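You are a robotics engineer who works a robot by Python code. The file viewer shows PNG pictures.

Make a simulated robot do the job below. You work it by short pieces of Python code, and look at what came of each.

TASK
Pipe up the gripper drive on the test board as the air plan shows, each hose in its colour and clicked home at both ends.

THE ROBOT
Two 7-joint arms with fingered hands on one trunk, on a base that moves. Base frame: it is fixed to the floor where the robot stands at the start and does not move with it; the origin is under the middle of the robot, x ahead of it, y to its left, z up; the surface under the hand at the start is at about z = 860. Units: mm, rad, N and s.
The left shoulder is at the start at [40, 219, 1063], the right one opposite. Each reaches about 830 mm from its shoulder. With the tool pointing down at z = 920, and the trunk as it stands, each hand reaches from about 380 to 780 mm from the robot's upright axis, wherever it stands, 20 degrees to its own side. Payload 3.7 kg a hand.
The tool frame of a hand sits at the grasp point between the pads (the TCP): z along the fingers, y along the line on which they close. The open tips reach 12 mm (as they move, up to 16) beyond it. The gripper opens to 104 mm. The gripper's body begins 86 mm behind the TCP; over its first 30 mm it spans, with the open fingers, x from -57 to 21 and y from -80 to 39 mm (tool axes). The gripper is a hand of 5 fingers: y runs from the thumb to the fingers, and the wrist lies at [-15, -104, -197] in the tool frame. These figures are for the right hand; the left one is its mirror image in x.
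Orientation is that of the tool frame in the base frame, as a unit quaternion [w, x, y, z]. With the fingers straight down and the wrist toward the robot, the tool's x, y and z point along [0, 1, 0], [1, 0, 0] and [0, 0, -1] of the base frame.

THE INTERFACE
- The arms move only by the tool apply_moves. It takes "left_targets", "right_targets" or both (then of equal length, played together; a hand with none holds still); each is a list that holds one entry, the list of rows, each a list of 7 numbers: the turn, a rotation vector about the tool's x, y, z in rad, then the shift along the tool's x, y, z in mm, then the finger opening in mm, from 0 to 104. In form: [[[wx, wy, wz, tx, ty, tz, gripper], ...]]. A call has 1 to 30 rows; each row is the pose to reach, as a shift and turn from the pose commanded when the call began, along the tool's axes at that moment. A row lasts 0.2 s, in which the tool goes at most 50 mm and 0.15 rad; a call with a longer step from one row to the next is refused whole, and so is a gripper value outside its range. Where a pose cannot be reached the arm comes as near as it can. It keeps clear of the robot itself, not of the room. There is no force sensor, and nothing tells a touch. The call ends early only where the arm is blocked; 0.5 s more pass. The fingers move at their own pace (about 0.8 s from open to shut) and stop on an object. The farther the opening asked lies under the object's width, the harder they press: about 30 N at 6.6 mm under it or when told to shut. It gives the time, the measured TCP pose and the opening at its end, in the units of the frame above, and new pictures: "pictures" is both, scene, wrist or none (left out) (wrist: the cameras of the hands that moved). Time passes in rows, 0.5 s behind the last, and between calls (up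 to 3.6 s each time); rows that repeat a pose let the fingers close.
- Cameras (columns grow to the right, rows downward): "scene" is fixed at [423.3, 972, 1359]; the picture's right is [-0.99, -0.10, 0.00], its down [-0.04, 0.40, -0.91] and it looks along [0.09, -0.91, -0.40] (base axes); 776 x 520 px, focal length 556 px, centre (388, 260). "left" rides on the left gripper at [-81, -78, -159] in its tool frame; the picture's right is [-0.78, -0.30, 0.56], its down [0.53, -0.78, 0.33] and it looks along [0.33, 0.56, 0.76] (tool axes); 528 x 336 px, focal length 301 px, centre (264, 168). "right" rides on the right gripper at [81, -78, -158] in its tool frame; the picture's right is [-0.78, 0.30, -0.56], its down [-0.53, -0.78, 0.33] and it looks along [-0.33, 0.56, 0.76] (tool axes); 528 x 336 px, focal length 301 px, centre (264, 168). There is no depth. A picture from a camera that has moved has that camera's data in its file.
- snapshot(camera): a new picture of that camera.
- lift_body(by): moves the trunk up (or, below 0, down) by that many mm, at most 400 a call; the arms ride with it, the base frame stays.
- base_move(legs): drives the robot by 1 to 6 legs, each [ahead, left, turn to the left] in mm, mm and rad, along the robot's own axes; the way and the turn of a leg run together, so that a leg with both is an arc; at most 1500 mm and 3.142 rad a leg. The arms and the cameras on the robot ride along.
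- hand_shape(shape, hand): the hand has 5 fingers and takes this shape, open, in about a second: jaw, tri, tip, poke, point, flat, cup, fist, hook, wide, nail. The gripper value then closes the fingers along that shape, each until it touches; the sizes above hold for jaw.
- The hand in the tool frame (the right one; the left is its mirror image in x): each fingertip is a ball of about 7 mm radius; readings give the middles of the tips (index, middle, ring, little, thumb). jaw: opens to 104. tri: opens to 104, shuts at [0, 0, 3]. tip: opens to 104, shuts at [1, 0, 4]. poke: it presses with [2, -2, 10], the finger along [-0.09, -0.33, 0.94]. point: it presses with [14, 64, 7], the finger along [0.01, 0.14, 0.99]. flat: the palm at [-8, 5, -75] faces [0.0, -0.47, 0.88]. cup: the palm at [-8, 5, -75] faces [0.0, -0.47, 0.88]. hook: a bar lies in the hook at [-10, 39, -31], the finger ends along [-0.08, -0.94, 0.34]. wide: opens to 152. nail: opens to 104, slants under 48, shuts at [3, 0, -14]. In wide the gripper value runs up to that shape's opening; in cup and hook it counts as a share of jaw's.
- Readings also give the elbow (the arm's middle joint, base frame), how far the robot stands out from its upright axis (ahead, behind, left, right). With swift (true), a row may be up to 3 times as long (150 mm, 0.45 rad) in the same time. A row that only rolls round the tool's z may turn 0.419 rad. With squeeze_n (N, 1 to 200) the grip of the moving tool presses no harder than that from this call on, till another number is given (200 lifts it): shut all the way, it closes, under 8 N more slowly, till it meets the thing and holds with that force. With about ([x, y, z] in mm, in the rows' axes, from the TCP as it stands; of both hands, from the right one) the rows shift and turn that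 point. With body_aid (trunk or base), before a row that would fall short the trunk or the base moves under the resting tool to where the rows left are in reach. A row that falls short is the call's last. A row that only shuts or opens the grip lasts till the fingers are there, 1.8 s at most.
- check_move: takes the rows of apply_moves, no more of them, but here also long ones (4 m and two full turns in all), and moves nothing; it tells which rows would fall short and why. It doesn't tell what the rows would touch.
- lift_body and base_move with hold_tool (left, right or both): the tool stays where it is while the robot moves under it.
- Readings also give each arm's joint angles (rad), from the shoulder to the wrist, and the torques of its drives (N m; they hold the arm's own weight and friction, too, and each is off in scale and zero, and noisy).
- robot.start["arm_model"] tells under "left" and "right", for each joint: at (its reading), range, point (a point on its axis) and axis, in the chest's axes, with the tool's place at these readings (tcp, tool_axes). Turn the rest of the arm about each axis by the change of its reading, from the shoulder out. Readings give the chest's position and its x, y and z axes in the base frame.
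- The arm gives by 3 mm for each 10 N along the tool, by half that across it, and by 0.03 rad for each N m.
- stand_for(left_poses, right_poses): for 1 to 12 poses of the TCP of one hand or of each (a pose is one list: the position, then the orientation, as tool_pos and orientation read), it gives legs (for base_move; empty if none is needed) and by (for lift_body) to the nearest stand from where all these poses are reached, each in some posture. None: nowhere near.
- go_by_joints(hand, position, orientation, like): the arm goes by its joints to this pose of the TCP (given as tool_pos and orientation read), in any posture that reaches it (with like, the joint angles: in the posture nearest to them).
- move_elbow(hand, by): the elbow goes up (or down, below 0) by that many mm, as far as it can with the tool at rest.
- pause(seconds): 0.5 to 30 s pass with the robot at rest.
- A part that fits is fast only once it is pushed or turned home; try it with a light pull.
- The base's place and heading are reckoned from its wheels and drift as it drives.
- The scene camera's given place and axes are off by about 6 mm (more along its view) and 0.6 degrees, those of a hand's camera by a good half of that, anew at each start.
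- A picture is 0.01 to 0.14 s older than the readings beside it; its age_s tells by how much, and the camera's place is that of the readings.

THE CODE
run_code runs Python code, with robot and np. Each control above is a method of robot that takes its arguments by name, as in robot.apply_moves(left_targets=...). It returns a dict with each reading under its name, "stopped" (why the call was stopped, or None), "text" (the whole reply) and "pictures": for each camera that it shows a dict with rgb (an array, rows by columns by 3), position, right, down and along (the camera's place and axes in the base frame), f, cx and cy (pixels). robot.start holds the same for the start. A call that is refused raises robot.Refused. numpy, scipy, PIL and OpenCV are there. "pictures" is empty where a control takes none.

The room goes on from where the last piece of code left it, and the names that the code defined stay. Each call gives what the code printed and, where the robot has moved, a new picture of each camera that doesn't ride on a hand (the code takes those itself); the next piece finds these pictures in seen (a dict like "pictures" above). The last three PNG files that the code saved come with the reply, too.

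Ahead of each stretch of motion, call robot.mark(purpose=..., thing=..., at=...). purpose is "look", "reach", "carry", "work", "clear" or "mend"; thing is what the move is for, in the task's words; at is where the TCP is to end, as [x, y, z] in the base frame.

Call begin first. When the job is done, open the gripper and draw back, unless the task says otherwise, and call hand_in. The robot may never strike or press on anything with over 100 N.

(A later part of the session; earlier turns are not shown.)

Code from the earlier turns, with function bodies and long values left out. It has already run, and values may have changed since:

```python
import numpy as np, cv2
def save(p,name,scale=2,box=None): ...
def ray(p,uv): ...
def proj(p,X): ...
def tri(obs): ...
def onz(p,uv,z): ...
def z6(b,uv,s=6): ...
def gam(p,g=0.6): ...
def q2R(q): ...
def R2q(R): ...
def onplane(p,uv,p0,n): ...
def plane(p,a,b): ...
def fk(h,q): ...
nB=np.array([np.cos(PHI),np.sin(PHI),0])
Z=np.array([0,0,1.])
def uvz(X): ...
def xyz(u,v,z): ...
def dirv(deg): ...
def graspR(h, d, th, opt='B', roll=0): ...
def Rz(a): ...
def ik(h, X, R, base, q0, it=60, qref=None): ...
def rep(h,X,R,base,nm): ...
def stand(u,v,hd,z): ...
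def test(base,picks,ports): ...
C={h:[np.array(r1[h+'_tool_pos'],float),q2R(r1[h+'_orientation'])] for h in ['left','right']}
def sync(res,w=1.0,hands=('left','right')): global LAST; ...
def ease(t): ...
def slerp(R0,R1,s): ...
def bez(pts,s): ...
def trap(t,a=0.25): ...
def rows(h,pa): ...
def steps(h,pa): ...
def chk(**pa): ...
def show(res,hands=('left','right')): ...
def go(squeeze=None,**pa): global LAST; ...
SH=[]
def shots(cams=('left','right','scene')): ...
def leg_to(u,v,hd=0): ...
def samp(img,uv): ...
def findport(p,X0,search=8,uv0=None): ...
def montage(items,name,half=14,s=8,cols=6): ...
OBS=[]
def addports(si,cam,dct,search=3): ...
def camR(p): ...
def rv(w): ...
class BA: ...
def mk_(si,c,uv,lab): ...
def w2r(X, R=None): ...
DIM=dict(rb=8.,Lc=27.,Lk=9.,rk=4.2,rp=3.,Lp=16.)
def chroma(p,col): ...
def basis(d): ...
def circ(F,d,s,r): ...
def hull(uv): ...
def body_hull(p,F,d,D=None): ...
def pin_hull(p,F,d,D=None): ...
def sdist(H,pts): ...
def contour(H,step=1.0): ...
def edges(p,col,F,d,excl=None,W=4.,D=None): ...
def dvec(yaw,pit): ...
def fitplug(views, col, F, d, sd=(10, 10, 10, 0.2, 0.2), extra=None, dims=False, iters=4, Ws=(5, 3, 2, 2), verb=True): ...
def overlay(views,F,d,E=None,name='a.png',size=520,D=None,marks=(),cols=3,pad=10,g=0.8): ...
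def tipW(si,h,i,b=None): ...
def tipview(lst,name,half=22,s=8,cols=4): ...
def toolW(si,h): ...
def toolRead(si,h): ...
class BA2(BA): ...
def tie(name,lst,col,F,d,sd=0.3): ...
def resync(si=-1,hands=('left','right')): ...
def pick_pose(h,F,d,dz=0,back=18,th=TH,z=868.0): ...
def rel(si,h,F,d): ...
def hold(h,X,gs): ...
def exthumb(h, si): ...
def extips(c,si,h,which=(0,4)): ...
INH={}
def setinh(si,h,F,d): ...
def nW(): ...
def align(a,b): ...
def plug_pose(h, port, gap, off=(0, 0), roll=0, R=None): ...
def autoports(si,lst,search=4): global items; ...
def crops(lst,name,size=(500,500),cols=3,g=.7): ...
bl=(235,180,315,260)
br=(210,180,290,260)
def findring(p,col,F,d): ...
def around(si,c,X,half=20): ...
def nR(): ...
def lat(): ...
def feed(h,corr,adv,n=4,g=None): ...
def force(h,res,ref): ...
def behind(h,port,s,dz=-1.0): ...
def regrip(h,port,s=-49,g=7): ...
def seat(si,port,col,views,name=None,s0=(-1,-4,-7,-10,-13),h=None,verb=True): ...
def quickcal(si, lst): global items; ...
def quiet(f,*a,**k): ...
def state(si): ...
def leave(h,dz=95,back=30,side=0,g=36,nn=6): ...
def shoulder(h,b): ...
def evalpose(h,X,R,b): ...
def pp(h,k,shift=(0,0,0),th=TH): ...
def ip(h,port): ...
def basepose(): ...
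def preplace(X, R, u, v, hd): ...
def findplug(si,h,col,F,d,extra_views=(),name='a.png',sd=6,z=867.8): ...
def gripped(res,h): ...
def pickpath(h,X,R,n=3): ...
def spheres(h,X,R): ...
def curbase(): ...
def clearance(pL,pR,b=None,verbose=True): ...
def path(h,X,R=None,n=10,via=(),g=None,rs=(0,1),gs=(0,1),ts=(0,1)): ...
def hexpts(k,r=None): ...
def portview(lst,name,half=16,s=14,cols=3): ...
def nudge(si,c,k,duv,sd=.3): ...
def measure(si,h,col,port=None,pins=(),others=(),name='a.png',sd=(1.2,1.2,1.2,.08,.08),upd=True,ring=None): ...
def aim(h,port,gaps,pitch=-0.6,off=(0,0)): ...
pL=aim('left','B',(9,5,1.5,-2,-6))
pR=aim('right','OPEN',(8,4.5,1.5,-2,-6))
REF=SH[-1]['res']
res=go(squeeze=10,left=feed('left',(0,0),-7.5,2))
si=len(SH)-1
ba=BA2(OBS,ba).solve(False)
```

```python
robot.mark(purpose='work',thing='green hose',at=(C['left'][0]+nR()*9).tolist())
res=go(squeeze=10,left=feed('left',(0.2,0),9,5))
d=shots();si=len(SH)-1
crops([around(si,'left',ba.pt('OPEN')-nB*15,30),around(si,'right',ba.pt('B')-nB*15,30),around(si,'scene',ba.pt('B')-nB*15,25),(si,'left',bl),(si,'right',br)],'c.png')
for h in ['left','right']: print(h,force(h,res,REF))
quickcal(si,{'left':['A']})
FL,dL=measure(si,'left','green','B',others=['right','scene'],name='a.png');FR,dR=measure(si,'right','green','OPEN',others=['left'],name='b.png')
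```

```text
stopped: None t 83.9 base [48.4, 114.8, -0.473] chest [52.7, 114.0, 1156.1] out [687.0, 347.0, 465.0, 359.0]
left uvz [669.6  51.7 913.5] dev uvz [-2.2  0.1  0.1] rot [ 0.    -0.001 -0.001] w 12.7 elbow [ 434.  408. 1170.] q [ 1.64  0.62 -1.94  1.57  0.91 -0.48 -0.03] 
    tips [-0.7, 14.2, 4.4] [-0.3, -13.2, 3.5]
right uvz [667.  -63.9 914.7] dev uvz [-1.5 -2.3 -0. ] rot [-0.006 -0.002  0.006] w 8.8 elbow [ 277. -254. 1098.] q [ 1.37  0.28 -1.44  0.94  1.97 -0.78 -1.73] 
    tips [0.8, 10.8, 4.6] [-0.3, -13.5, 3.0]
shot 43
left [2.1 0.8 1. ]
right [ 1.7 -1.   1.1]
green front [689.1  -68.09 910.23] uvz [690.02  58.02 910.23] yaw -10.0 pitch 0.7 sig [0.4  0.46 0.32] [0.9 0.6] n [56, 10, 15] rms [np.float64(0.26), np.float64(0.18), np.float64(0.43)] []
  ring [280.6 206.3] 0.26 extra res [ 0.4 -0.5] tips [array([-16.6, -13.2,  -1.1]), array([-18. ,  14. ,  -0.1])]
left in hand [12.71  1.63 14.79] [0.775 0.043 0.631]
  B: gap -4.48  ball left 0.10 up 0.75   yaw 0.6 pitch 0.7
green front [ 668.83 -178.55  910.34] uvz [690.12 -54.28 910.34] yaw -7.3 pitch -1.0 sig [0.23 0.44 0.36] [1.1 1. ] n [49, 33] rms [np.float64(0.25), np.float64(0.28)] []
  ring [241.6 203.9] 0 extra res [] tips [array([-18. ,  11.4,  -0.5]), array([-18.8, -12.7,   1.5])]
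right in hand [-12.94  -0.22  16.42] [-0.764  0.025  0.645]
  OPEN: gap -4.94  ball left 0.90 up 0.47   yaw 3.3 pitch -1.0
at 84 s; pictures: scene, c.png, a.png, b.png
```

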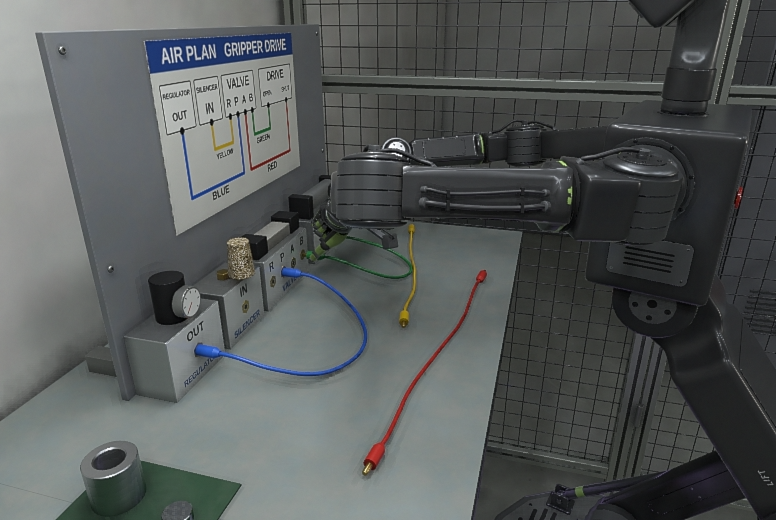

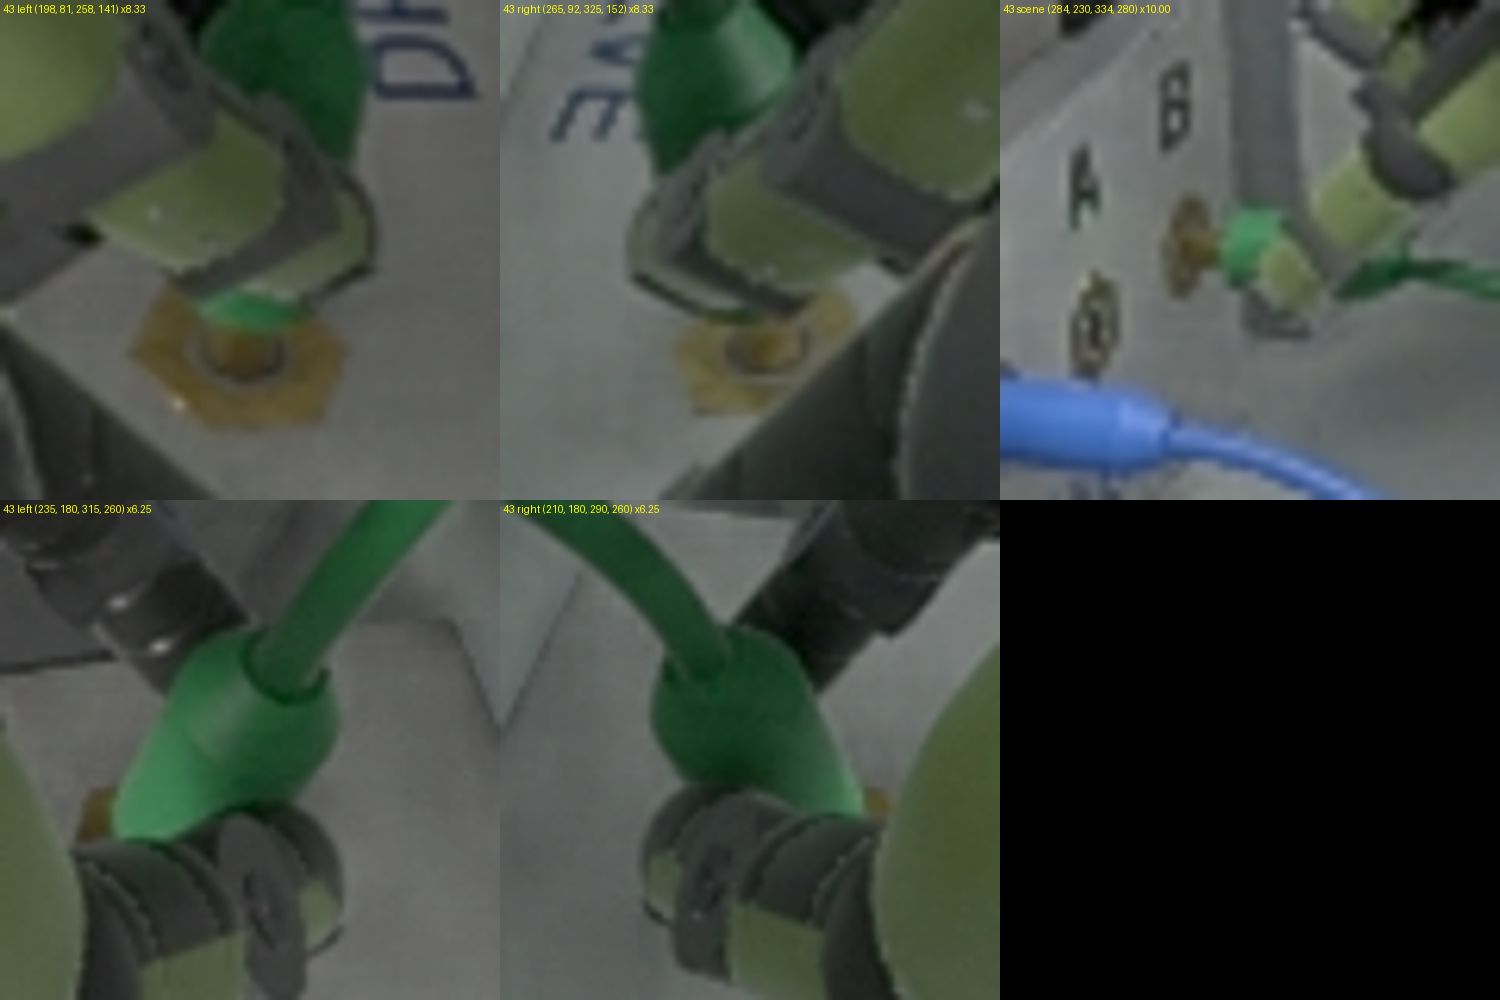

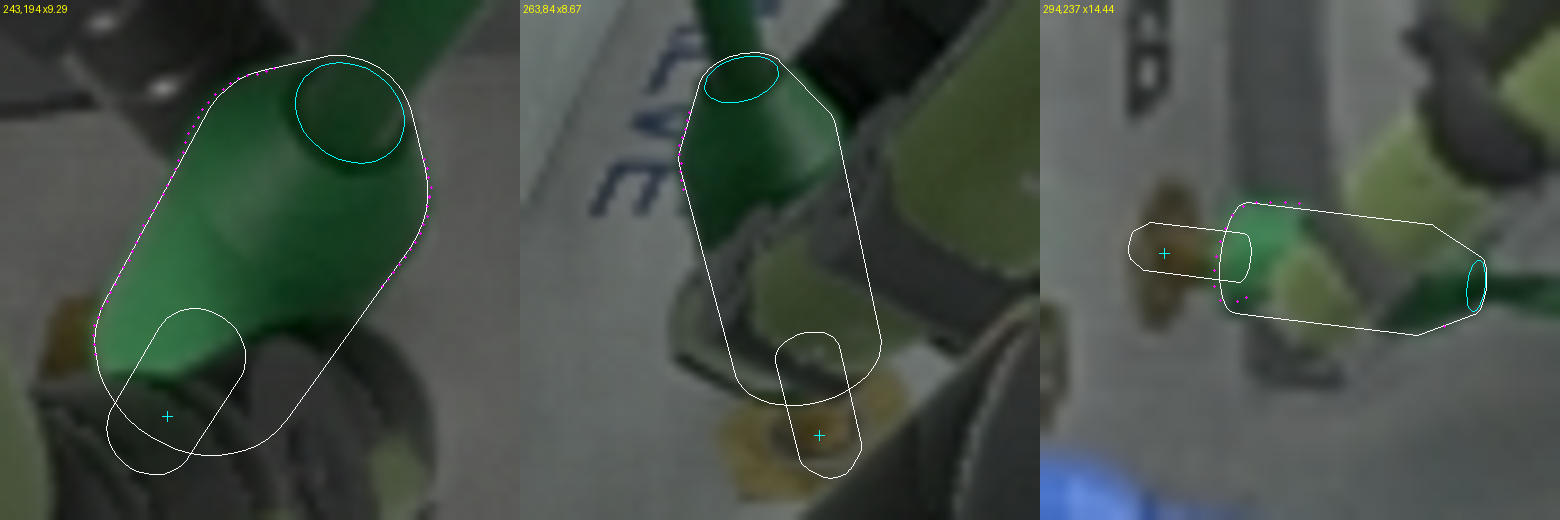

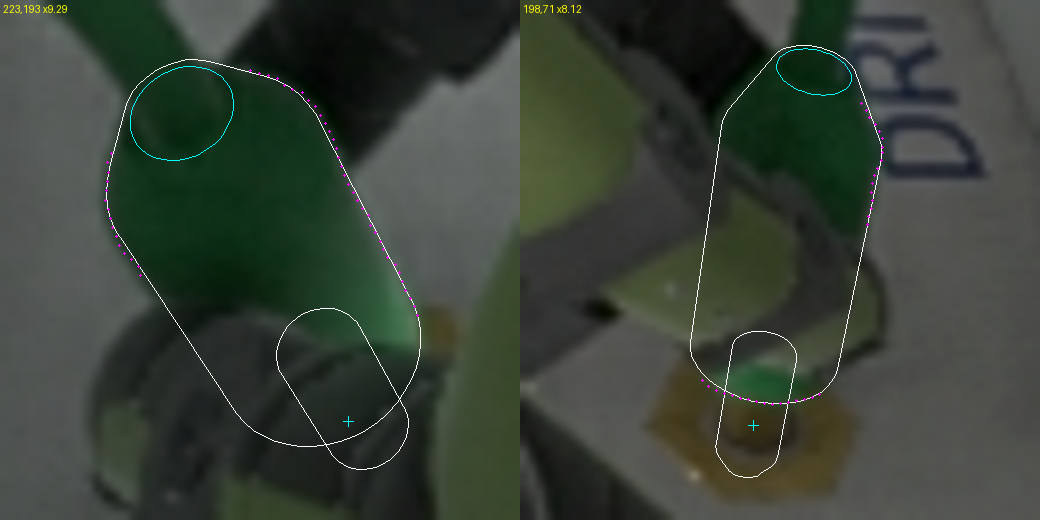

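```python
def report(si,col,spec,cal,names=('a.png','b.png')):
    res=SH[si]['res'];quickcal(si,cal);out={}
    for (h,port,oth),nm in zip(spec,names):
        print(h,'F',force(h,res,REF),'dev',uvz(np.array(res[h+'_tool_pos'])-SH[si]['C'][h][0]).round(1))
        n=nW();Pp=ba.pt(port);v=[(ba.cam(si,h),exthumb(h,si))]+[(ba.cam(si,c),extips(c,si,h)) for c in oth]
        def extra(F,d):
            e=F-d*((F-Pp)@n)/(d@n)-Pp;return np.array([e@np.cross(Z,n),e[2]])/0.35
        best=None
        for s in (-0.5,-3,-6,-9):
            try: F,d,E,D=fitplug(v,col,Pp+n*s,n,sd=(4,4,4,.06,.06),extra=extra,verb=False,iters=3,Ws=(3,2,2))
            except Exception as ex: continue
            sc_=sum(np.exp(-sdist(body_hull(p,F,d),e)**2/.5).sum() for (p,_),e in zip(v,E) if len(e))
            if best is None or sc_>best[0]: best=(sc_,F,d,E)
        sc_,F,d,E=best
        print(f'   {port}: front {-(F-Pp)@n:.2f} mm off the face, yaw {np.degrees(np.arcsin(d@np.cross(Z,n))):.1f} pitch {np.degrees(np.arcsin(d[2])):.1f} n',[len(e) for e in E],rel(si,h,F,d))
        overlay(v,F,d,E,nm,marks=[Pp,circ(Pp,n,0,8)],pad=6,size=440);out[h]=(F,d)
    return out
pL=feed('left',(0,0.4),22,6);pR=feed('right',(1.5,0),21,6)
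robot.mark(purpose='work',thing='green hose',at=pL[-1][0].tolist())
res=go(squeeze=15,left=pL,right=pR)
d=shots();si=len(SH)-1
crops([around(si,'left',ba.pt('OPEN')-nB*15,30),around(si,'right',ba.pt('B')-nB*15,30),around(si,'scene',ba.pt('B')-nB*15,25),(si,'left',bl),(si,'right',br)],'c.png')
GS=[('left','B',['right','scene']),('right','OPEN',['left'])]
o=report(si,'green',GS,{'left':['A']})
```

```text
stopped: None t 85.6 base [48.4, 114.8, -0.474] chest [47.5, 115.3, 1157.8] out [700.0, 349.0, 454.0, 329.0]
left uvz [685.5  48.9 913.8] dev uvz [-8.3 -2.4  0. ] rot [ 0.002  0.006 -0.004] w 14.4 elbow [ 437.  392. 1173.] q [ 1.66  0.58 -1.98  1.47  1.04 -0.42 -0.14] 
    tips [-1.2, 12.5, 3.5] [-3.3, -11.6, 1.5]
right uvz [685.  -62.2 915.8] dev uvz [-4.5 -1.8  1.1] rot [-0.005  0.003  0.004] w 8.9 elbow [ 289. -223. 1102.] q [ 1.37  0.18 -1.4   0.75  2.   -0.85 -1.83] 
    tips [5.9, 10.8, 4.8] [3.1, -12.9, 3.2]
shot 44
left F [12.9 -2.1  1.5] dev [-8.3 -2.4  0. ]
   B: front 4.06 mm off the face, yaw 1.8 pitch 0.7 n [59, 17, 15] [array([ -9.7, -12.5,   0.1]), array([-13. ,  11.4,   0.4])]
right F [11.9  0.7 -0.8] dev [-4.5 -1.8  1.1]
   OPEN: front 2.56 mm off the face, yaw 0.6 pitch 1.9 n [53, 22] [array([-14.2,  11.8,  -1.3]), array([-12.4, -11.7,   1.8])]
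at 86 s; pictures: scene, c.png, a.png, b.png
```

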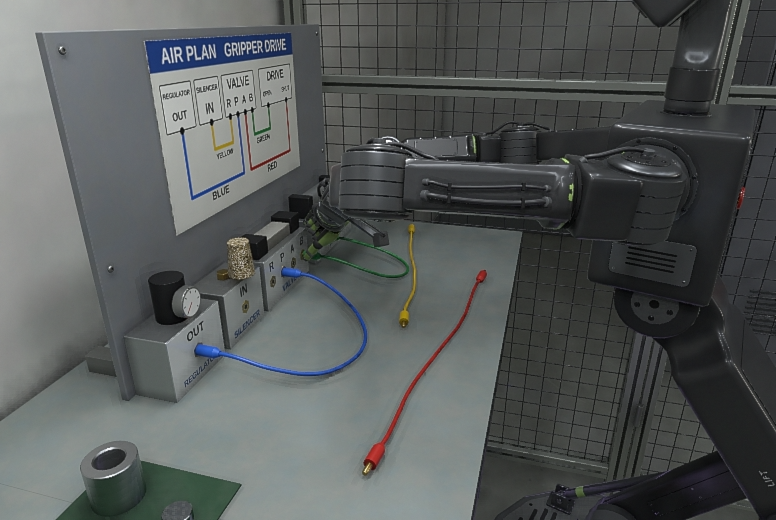

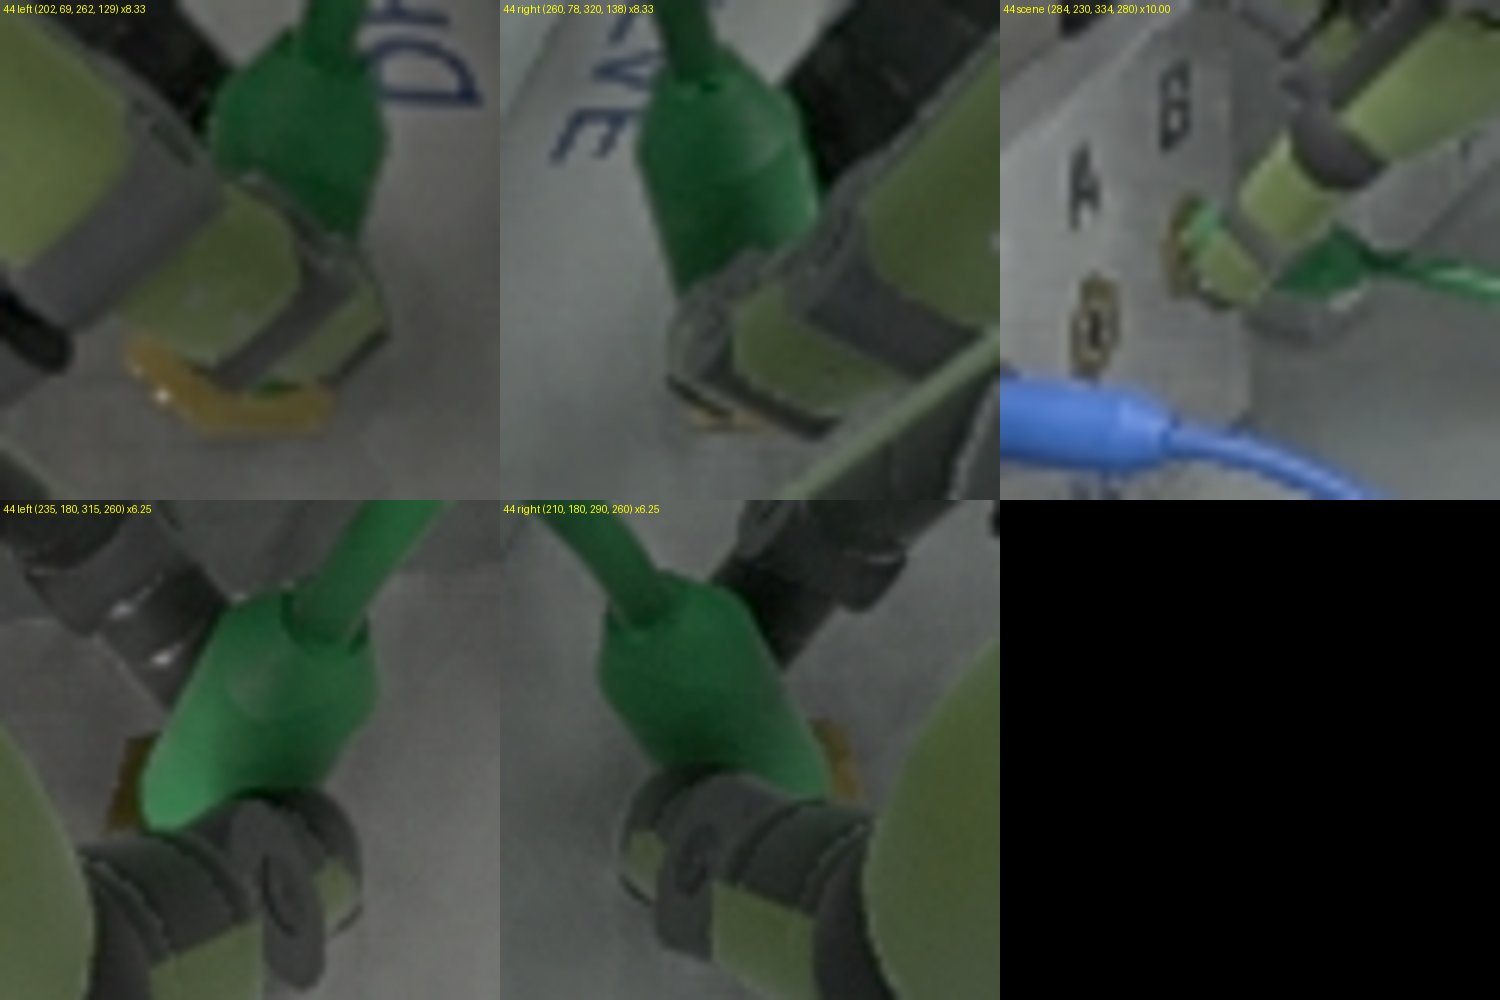

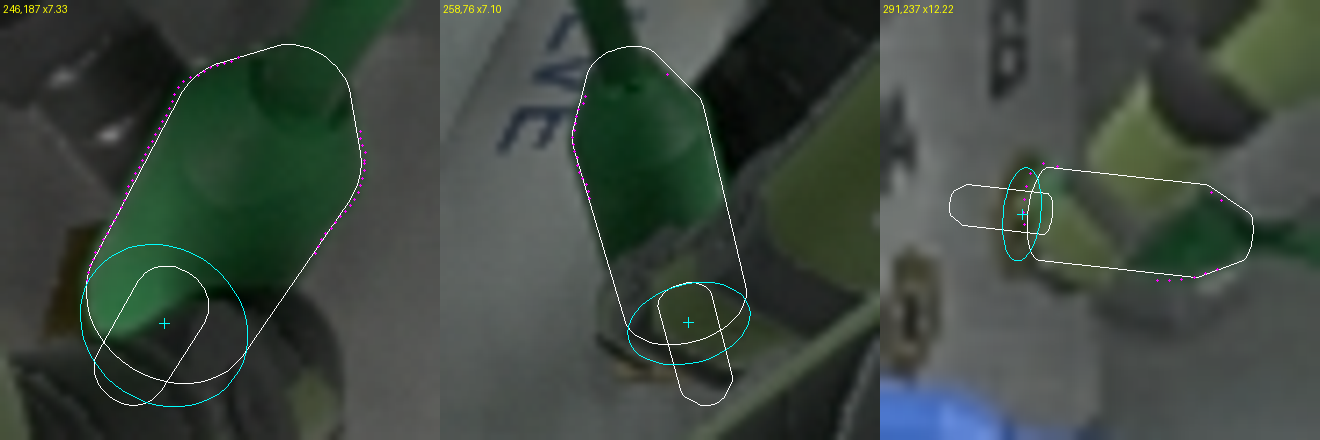

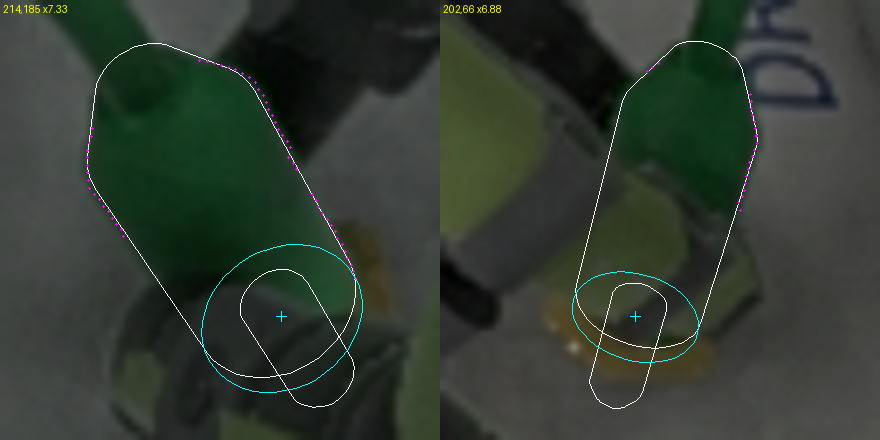

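```python
ERR={'left':np.array([0,-1.0,.3]),'right':np.array([-.5,-1.8,-.2])}
def regrip(h,port,off,relax,dz=0.0):
    p0,R=C[h];n=nR();X=behind(h,port,-(off+44),dz);a=p0-n*relax
    return [(p0-n*relax*.6,R,0),(a,R,23),(a,R,23),(a*.6+X*.4,R,23),(a*.15+X*.85,R,23),(X,R,16),(X,R,0),(X,R,0),(X,R,0)]
pL=regrip('left','B',4,9);pR=regrip('right','OPEN',2.8,7)
print(uvz(pL[-1][0]-C['left'][0]),uvz(pR[-1][0]-C['right'][0]))
robot.mark(purpose='work',thing='green hose',at=pL[-1][0].tolist())
res=go(squeeze=18,left=pL,right=pR)
d=shots();si=len(SH)-1
crops([around(si,'left',ba.pt('OPEN')-nB*15,35),around(si,'right',ba.pt('B')-nB*15,35),around(si,'scene',ba.pt('B')-nB*15,25),(si,'left',bl),(si,'right',br)],'c.png')
o=report(si,'green',GS,{'left':['A']})
```

```text
[-42.7203  -0.1925  -1.1004] [-37.7321   0.683   -1.2753]
stopped: None t 88.8 base [48.4, 114.8, -0.473] chest [51.7, 112.7, 1155.1] out [669.0, 348.0, 470.0, 377.0]
left uvz [651.4  50.1 913.3] dev uvz [ 0.4 -1.1  0.6] rot [ 0.002 -0.003 -0.   ] w 7.0 elbow [ 435.  414. 1166.] q [ 1.64  0.65 -1.92  1.66  0.82 -0.54  0.05] 
    tips [-2.2, 9.0, 3.2] [-1.3, -7.4, 1.9]
right uvz [652.1 -62.2 913.8] dev uvz [ 0.3 -2.5  0.3] rot [0.002 0.002 0.002] w 0.0 elbow [ 265. -269. 1100.] q [ 1.38  0.35 -1.48  1.07  1.96 -0.74 -1.66] 
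    tips [0.8, 6.5, 4.8] [0.8, -9.4, 4.3]
shot 45
left F [-2.   0.7  0.3] dev [ 0.4 -1.1  0.6]
   B: front 4.10 mm off the face, yaw 2.0 pitch -0.6 n [0, 40, 39] [array([-45.6,  -7.3,  -1.8]), array([-46.1,   8.9,  -0.2])]
right F [ 1.9 -0.5 -0.6] dev [ 0.3 -2.5  0.3]
   OPEN: front 5.82 mm off the face, yaw -1.1 pitch 2.5 n [0, 57] [array([-40.6,   6.9,   1.4]), array([-40.2,  -8.8,   1.7])]
at 89 s; pictures: scene, c.png, a.png, b.png
```

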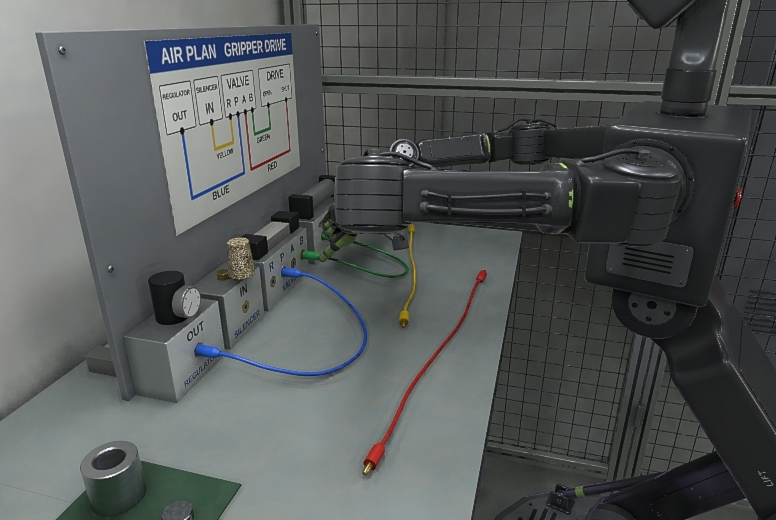

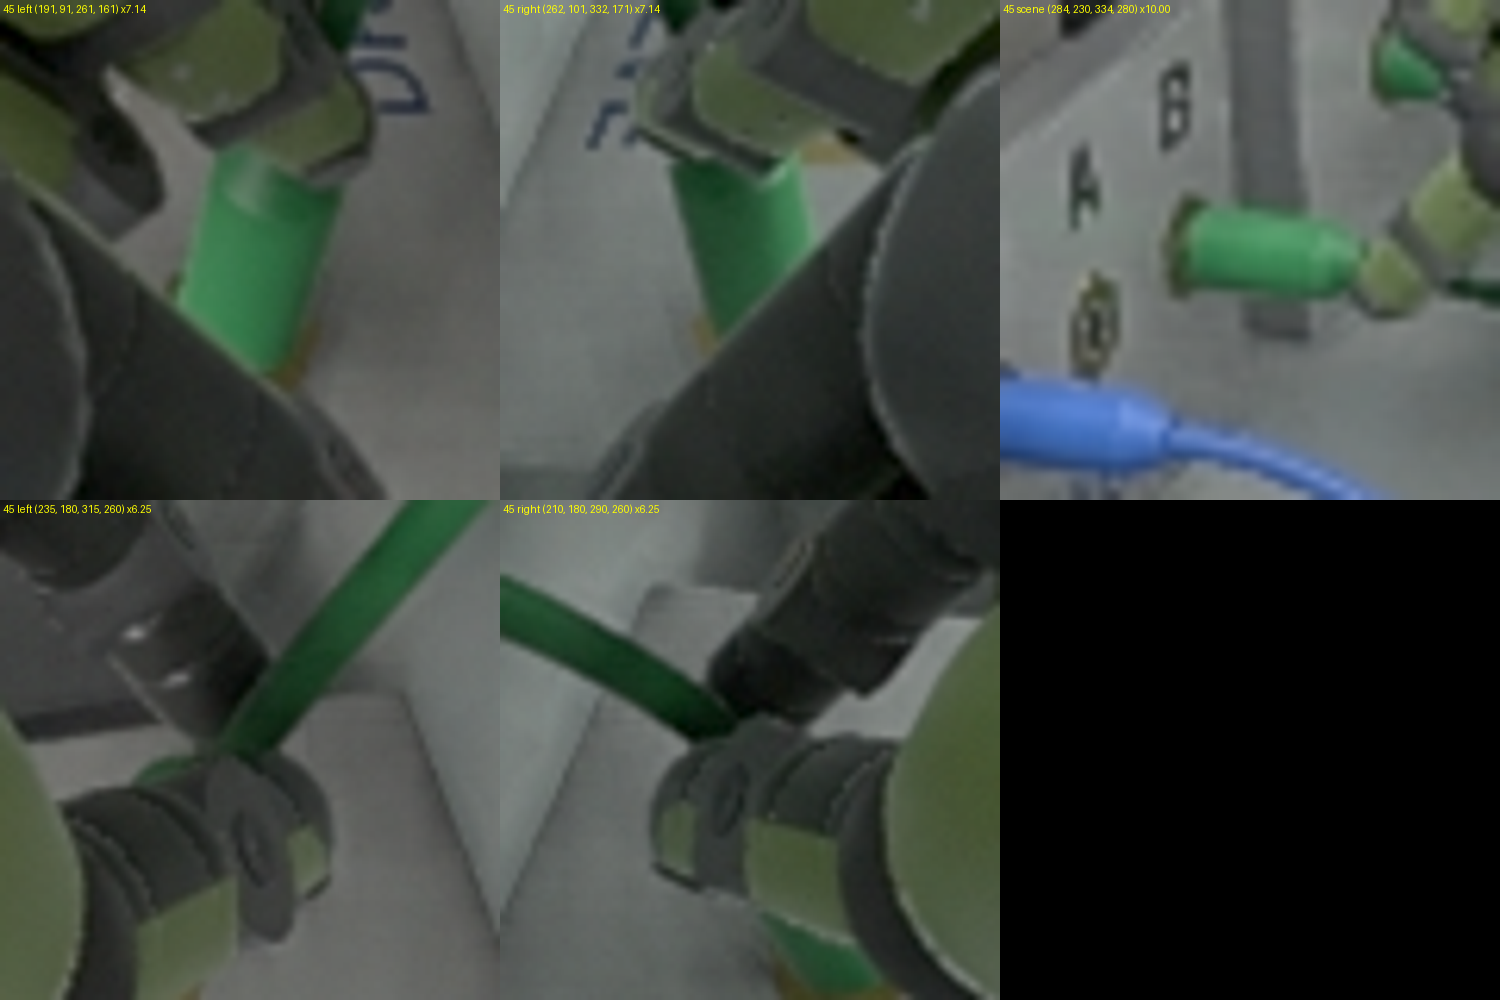

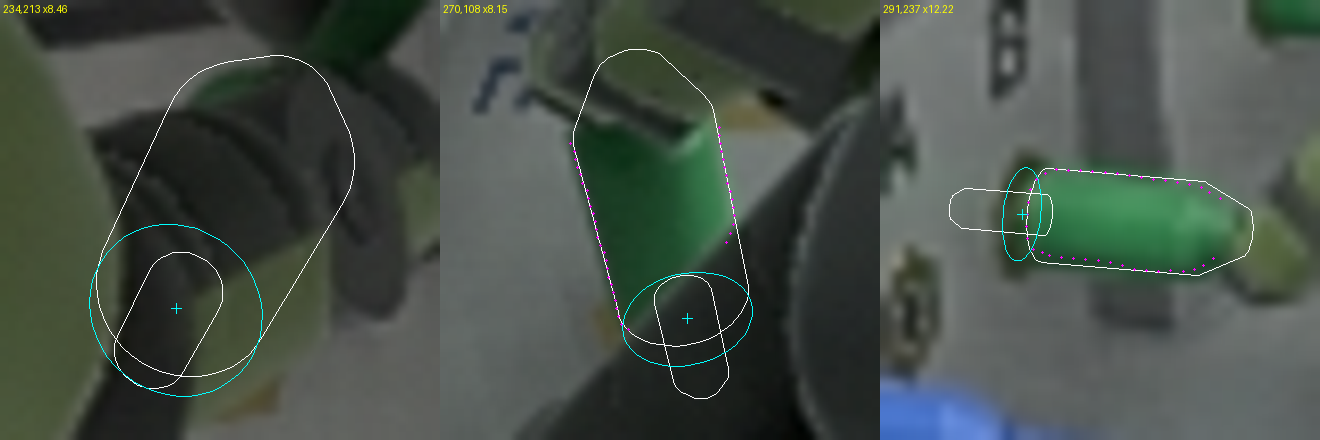

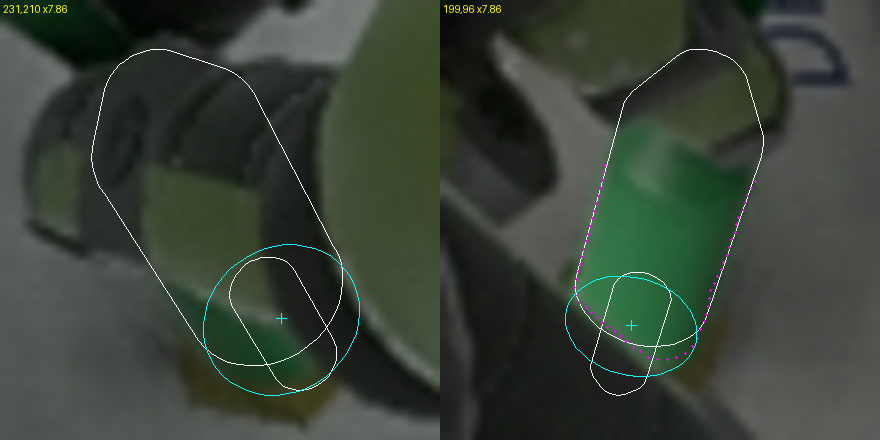

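```python
OWN=np.array([(0,200),(95,145),(150,104),(190,108),(235,147),(268,180),(275,200),(262,215),(290,230),(290,260),(230,295),(160,265),(130,336),(0,336)],np.float32)
def exown(c):
    if c=='scene': return lambda pts:np.zeros(len(pts),bool)
    poly=OWN if c=='left' else np.stack([523-OWN[:,0],OWN[:,1]],1)
    return lambda pts:np.array([cv2.pointPolygonTest(poly,(float(x),float(y)),True)>-4 for x,y in pts],bool)
_et=extips
def extips(c,si,h,which=(0,4)):
    a=_et(c,si,h,which);b=exown(c);return lambda pts:a(pts)|b(pts)
pL=feed('left',(1.5,1.2),22,6);pR=feed('right',(0,1.0),19,6)
robot.mark(purpose='work',thing='green hose',at=pL[-1][0].tolist())
res=go(squeeze=18,left=pL,right=pR)
d=shots();si=len(SH)-1
crops([around(si,'left',ba.pt('OPEN')-nB*15,35),around(si,'right',ba.pt('B')-nB*15,35),around(si,'scene',ba.pt('B')-nB*15,25),(si,'left',bl),(si,'right',br)],'c.png')
o=report(si,'green',GS,{'left':['A']})
```

```text
stopped: None t 90.5 base [48.1, 114.8, -0.474] chest [44.0, 114.4, 1155.2] out [676.0, 352.0, 462.0, 360.0]
left uvz [662.5  49.2 915.1] dev uvz [-10.6  -3.2   1.2] rot [ 0.     0.008 -0.005] w 6.9 elbow [ 435.  404. 1171.] q [ 1.66  0.62 -1.95  1.57  0.93 -0.48 -0.04] 
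    tips [-2.0, 9.7, 3.5] [-4.8, -8.4, 1.8]
right uvz [658.4 -61.3 915.1] dev uvz [-12.4  -1.4   0.6] rot [0.005 0.014 0.007] w 0.0 elbow [ 274. -252. 1100.] q [ 1.38  0.28 -1.45  0.94  1.98 -0.8  -1.72] 
    tips [0.8, 6.5, 4.8] [0.6, -10.2, 4.7]
shot 46
left F [13.3 -0.7  0.2] dev [-10.6  -3.2   1.2]
   B: front 0.46 mm off the face, yaw 0.1 pitch -0.9 n [7, 10, 36] [array([-37.3, -10.2,   0.4]), array([-41.4,   7.6,  -0.1])]
right F [25.1  2.  -0.7] dev [-12.4  -1.4   0.6]
   OPEN: front 0.34 mm off the face, yaw -1.6 pitch 1.3 n [0, 39] [array([-38.9,   7.6,   1.2]), array([-37.7,  -8.9,   1.3])]
at 91 s; pictures: scene, c.png, a.png, b.png
```

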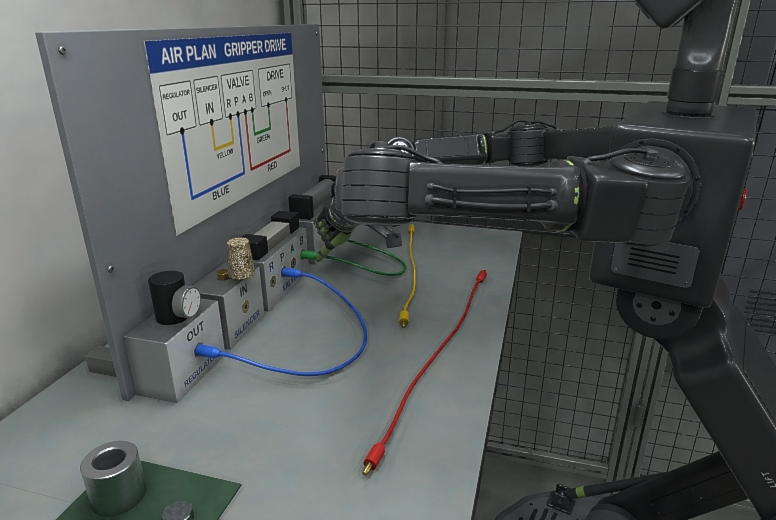

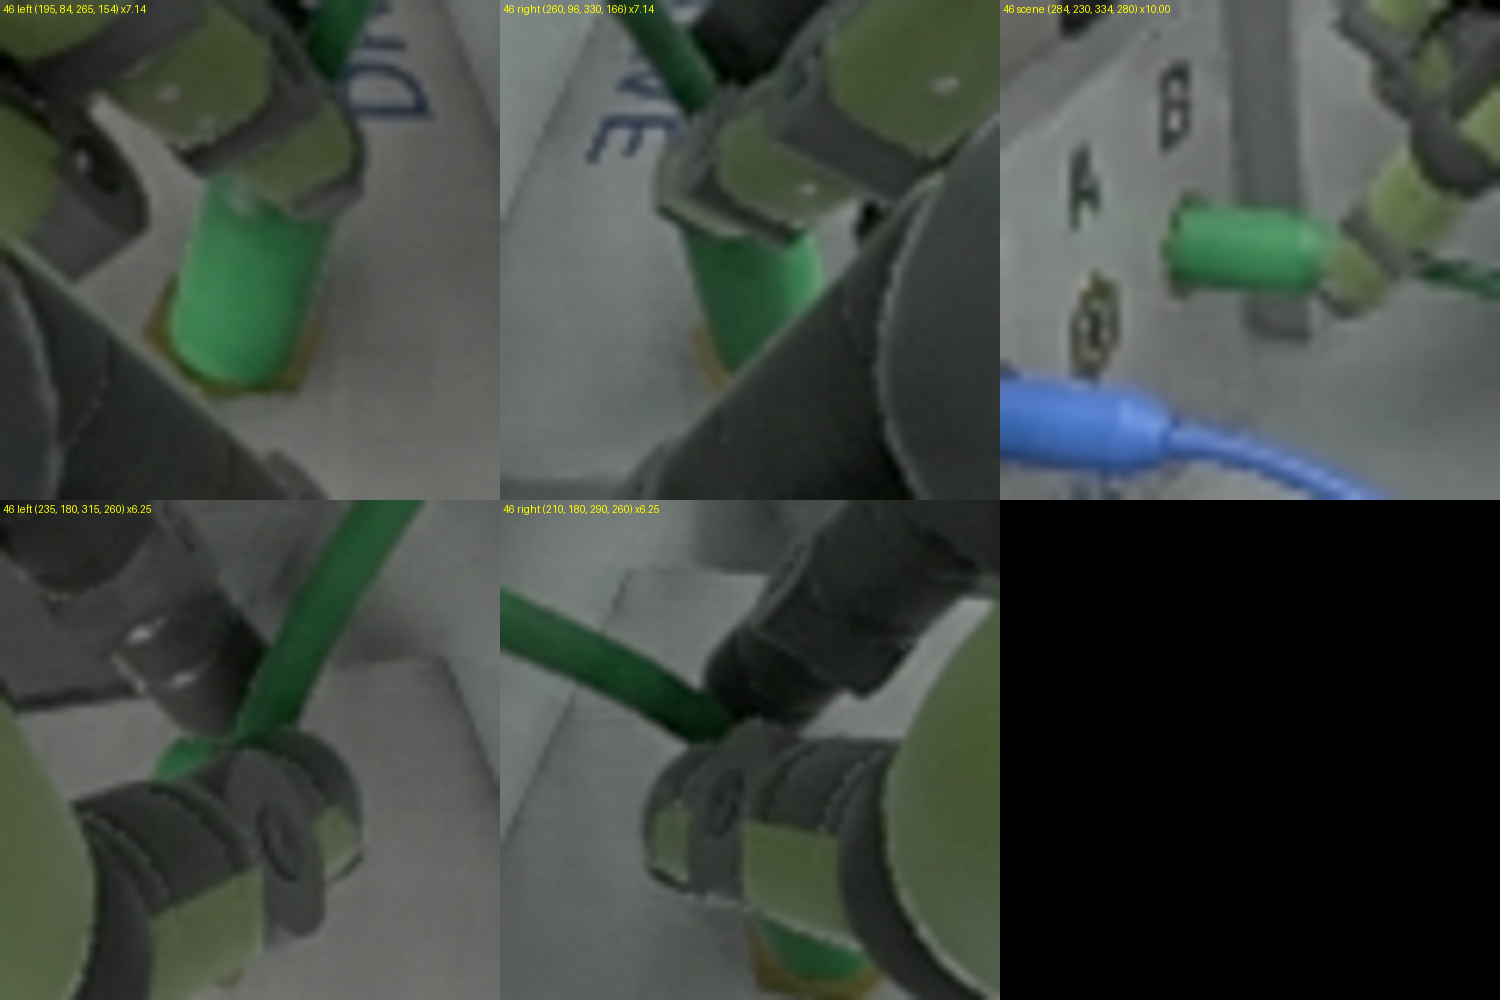

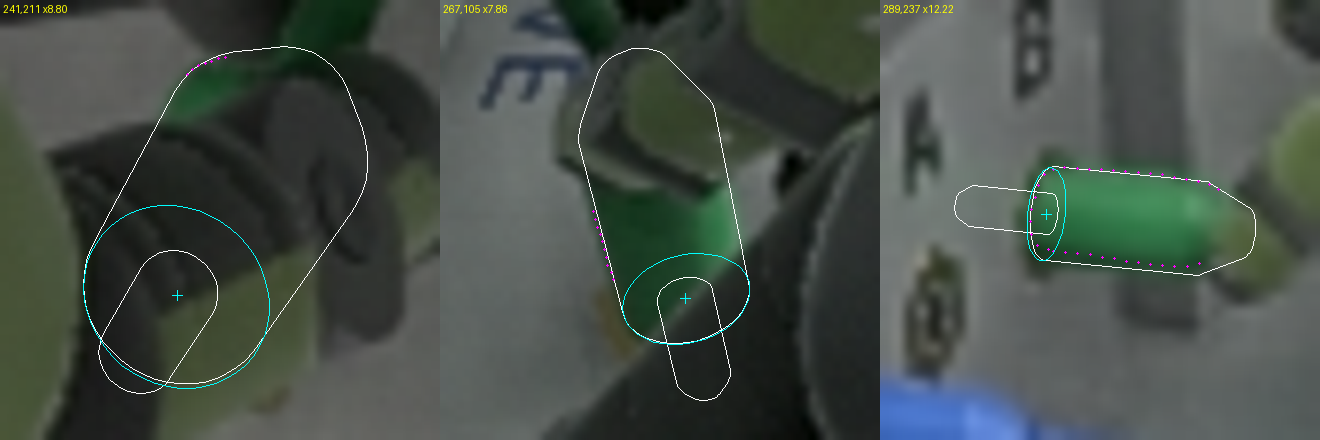

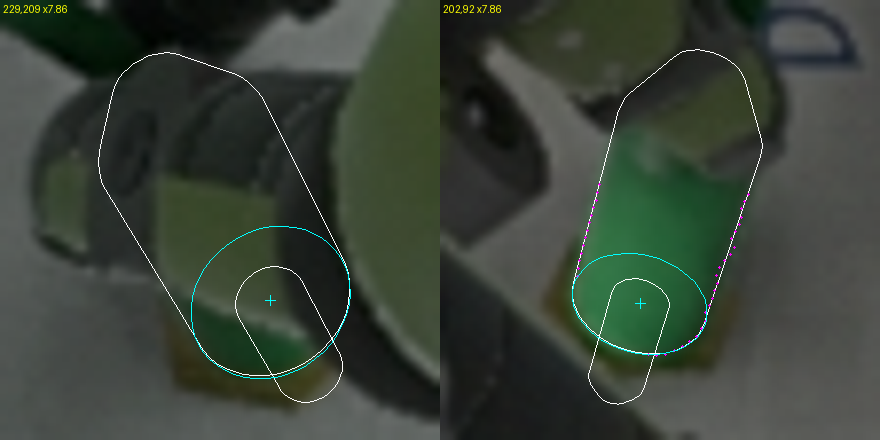

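```python
pL=feed('left',(0,0),-18,4);pR=feed('right',(0,0),-18,4)
robot.mark(purpose='work',thing='green hose',at=pL[-1][0].tolist())
res=go(squeeze=18,left=pL,right=pR)
d=shots();si=len(SH)-1
crops([around(si,'left',ba.pt('OPEN')-nB*15,35),around(si,'right',ba.pt('B')-nB*15,35),around(si,'scene',ba.pt('B')-nB*15,25)],'c.png')
o=report(si,'green',GS,{'left':['A']})
```

```text
stopped: None t 92.0 base [48.9, 114.7, -0.473] chest [52.7, 113.3, 1154.3] out [671.0, 348.0, 470.0, 376.0]
left uvz [657.2  53.4 914.9] dev uvz [2.1 0.8 1. ] rot [-0.002 -0.005  0.003] w 5.8 elbow [ 432.  415. 1163.] q [ 1.64  0.65 -1.92  1.64  0.84 -0.53  0.03] 
    tips [-0.3, 9.5, 4.1] [-4.7, -7.1, 1.8]
right uvz [654.  -62.1 914.4] dev uvz [ 1.2 -2.4 -0.1] rot [ 0.004 -0.001  0.003] w 0.0 elbow [ 266. -270. 1097.] q [ 1.38  0.34 -1.47  1.06  1.94 -0.74 -1.66] 
    tips [2.2, 7.6, 4.7] [1.7, -8.2, 5.4]
shot 47
left F [-4.8  2.3  0.9] dev [2.1 0.8 1. ]
   B: front 0.59 mm off the face, yaw 1.1 pitch -0.0 n [0, 13, 39] [array([-40.6,  -6.5,  -0.1]), array([-46.1,   9.8,  -1.2])]
right F [ 1.  -0.4 -1. ] dev [ 1.2 -2.4 -0.1]
   OPEN: front 0.74 mm off the face, yaw -0.6 pitch 1.7 n [0, 41] [array([-44.1,   8.9,   0.5]), array([-42.6,  -6.7,   0.2])]
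at 92 s; pictures: scene, c.png, a.png, b.png
```

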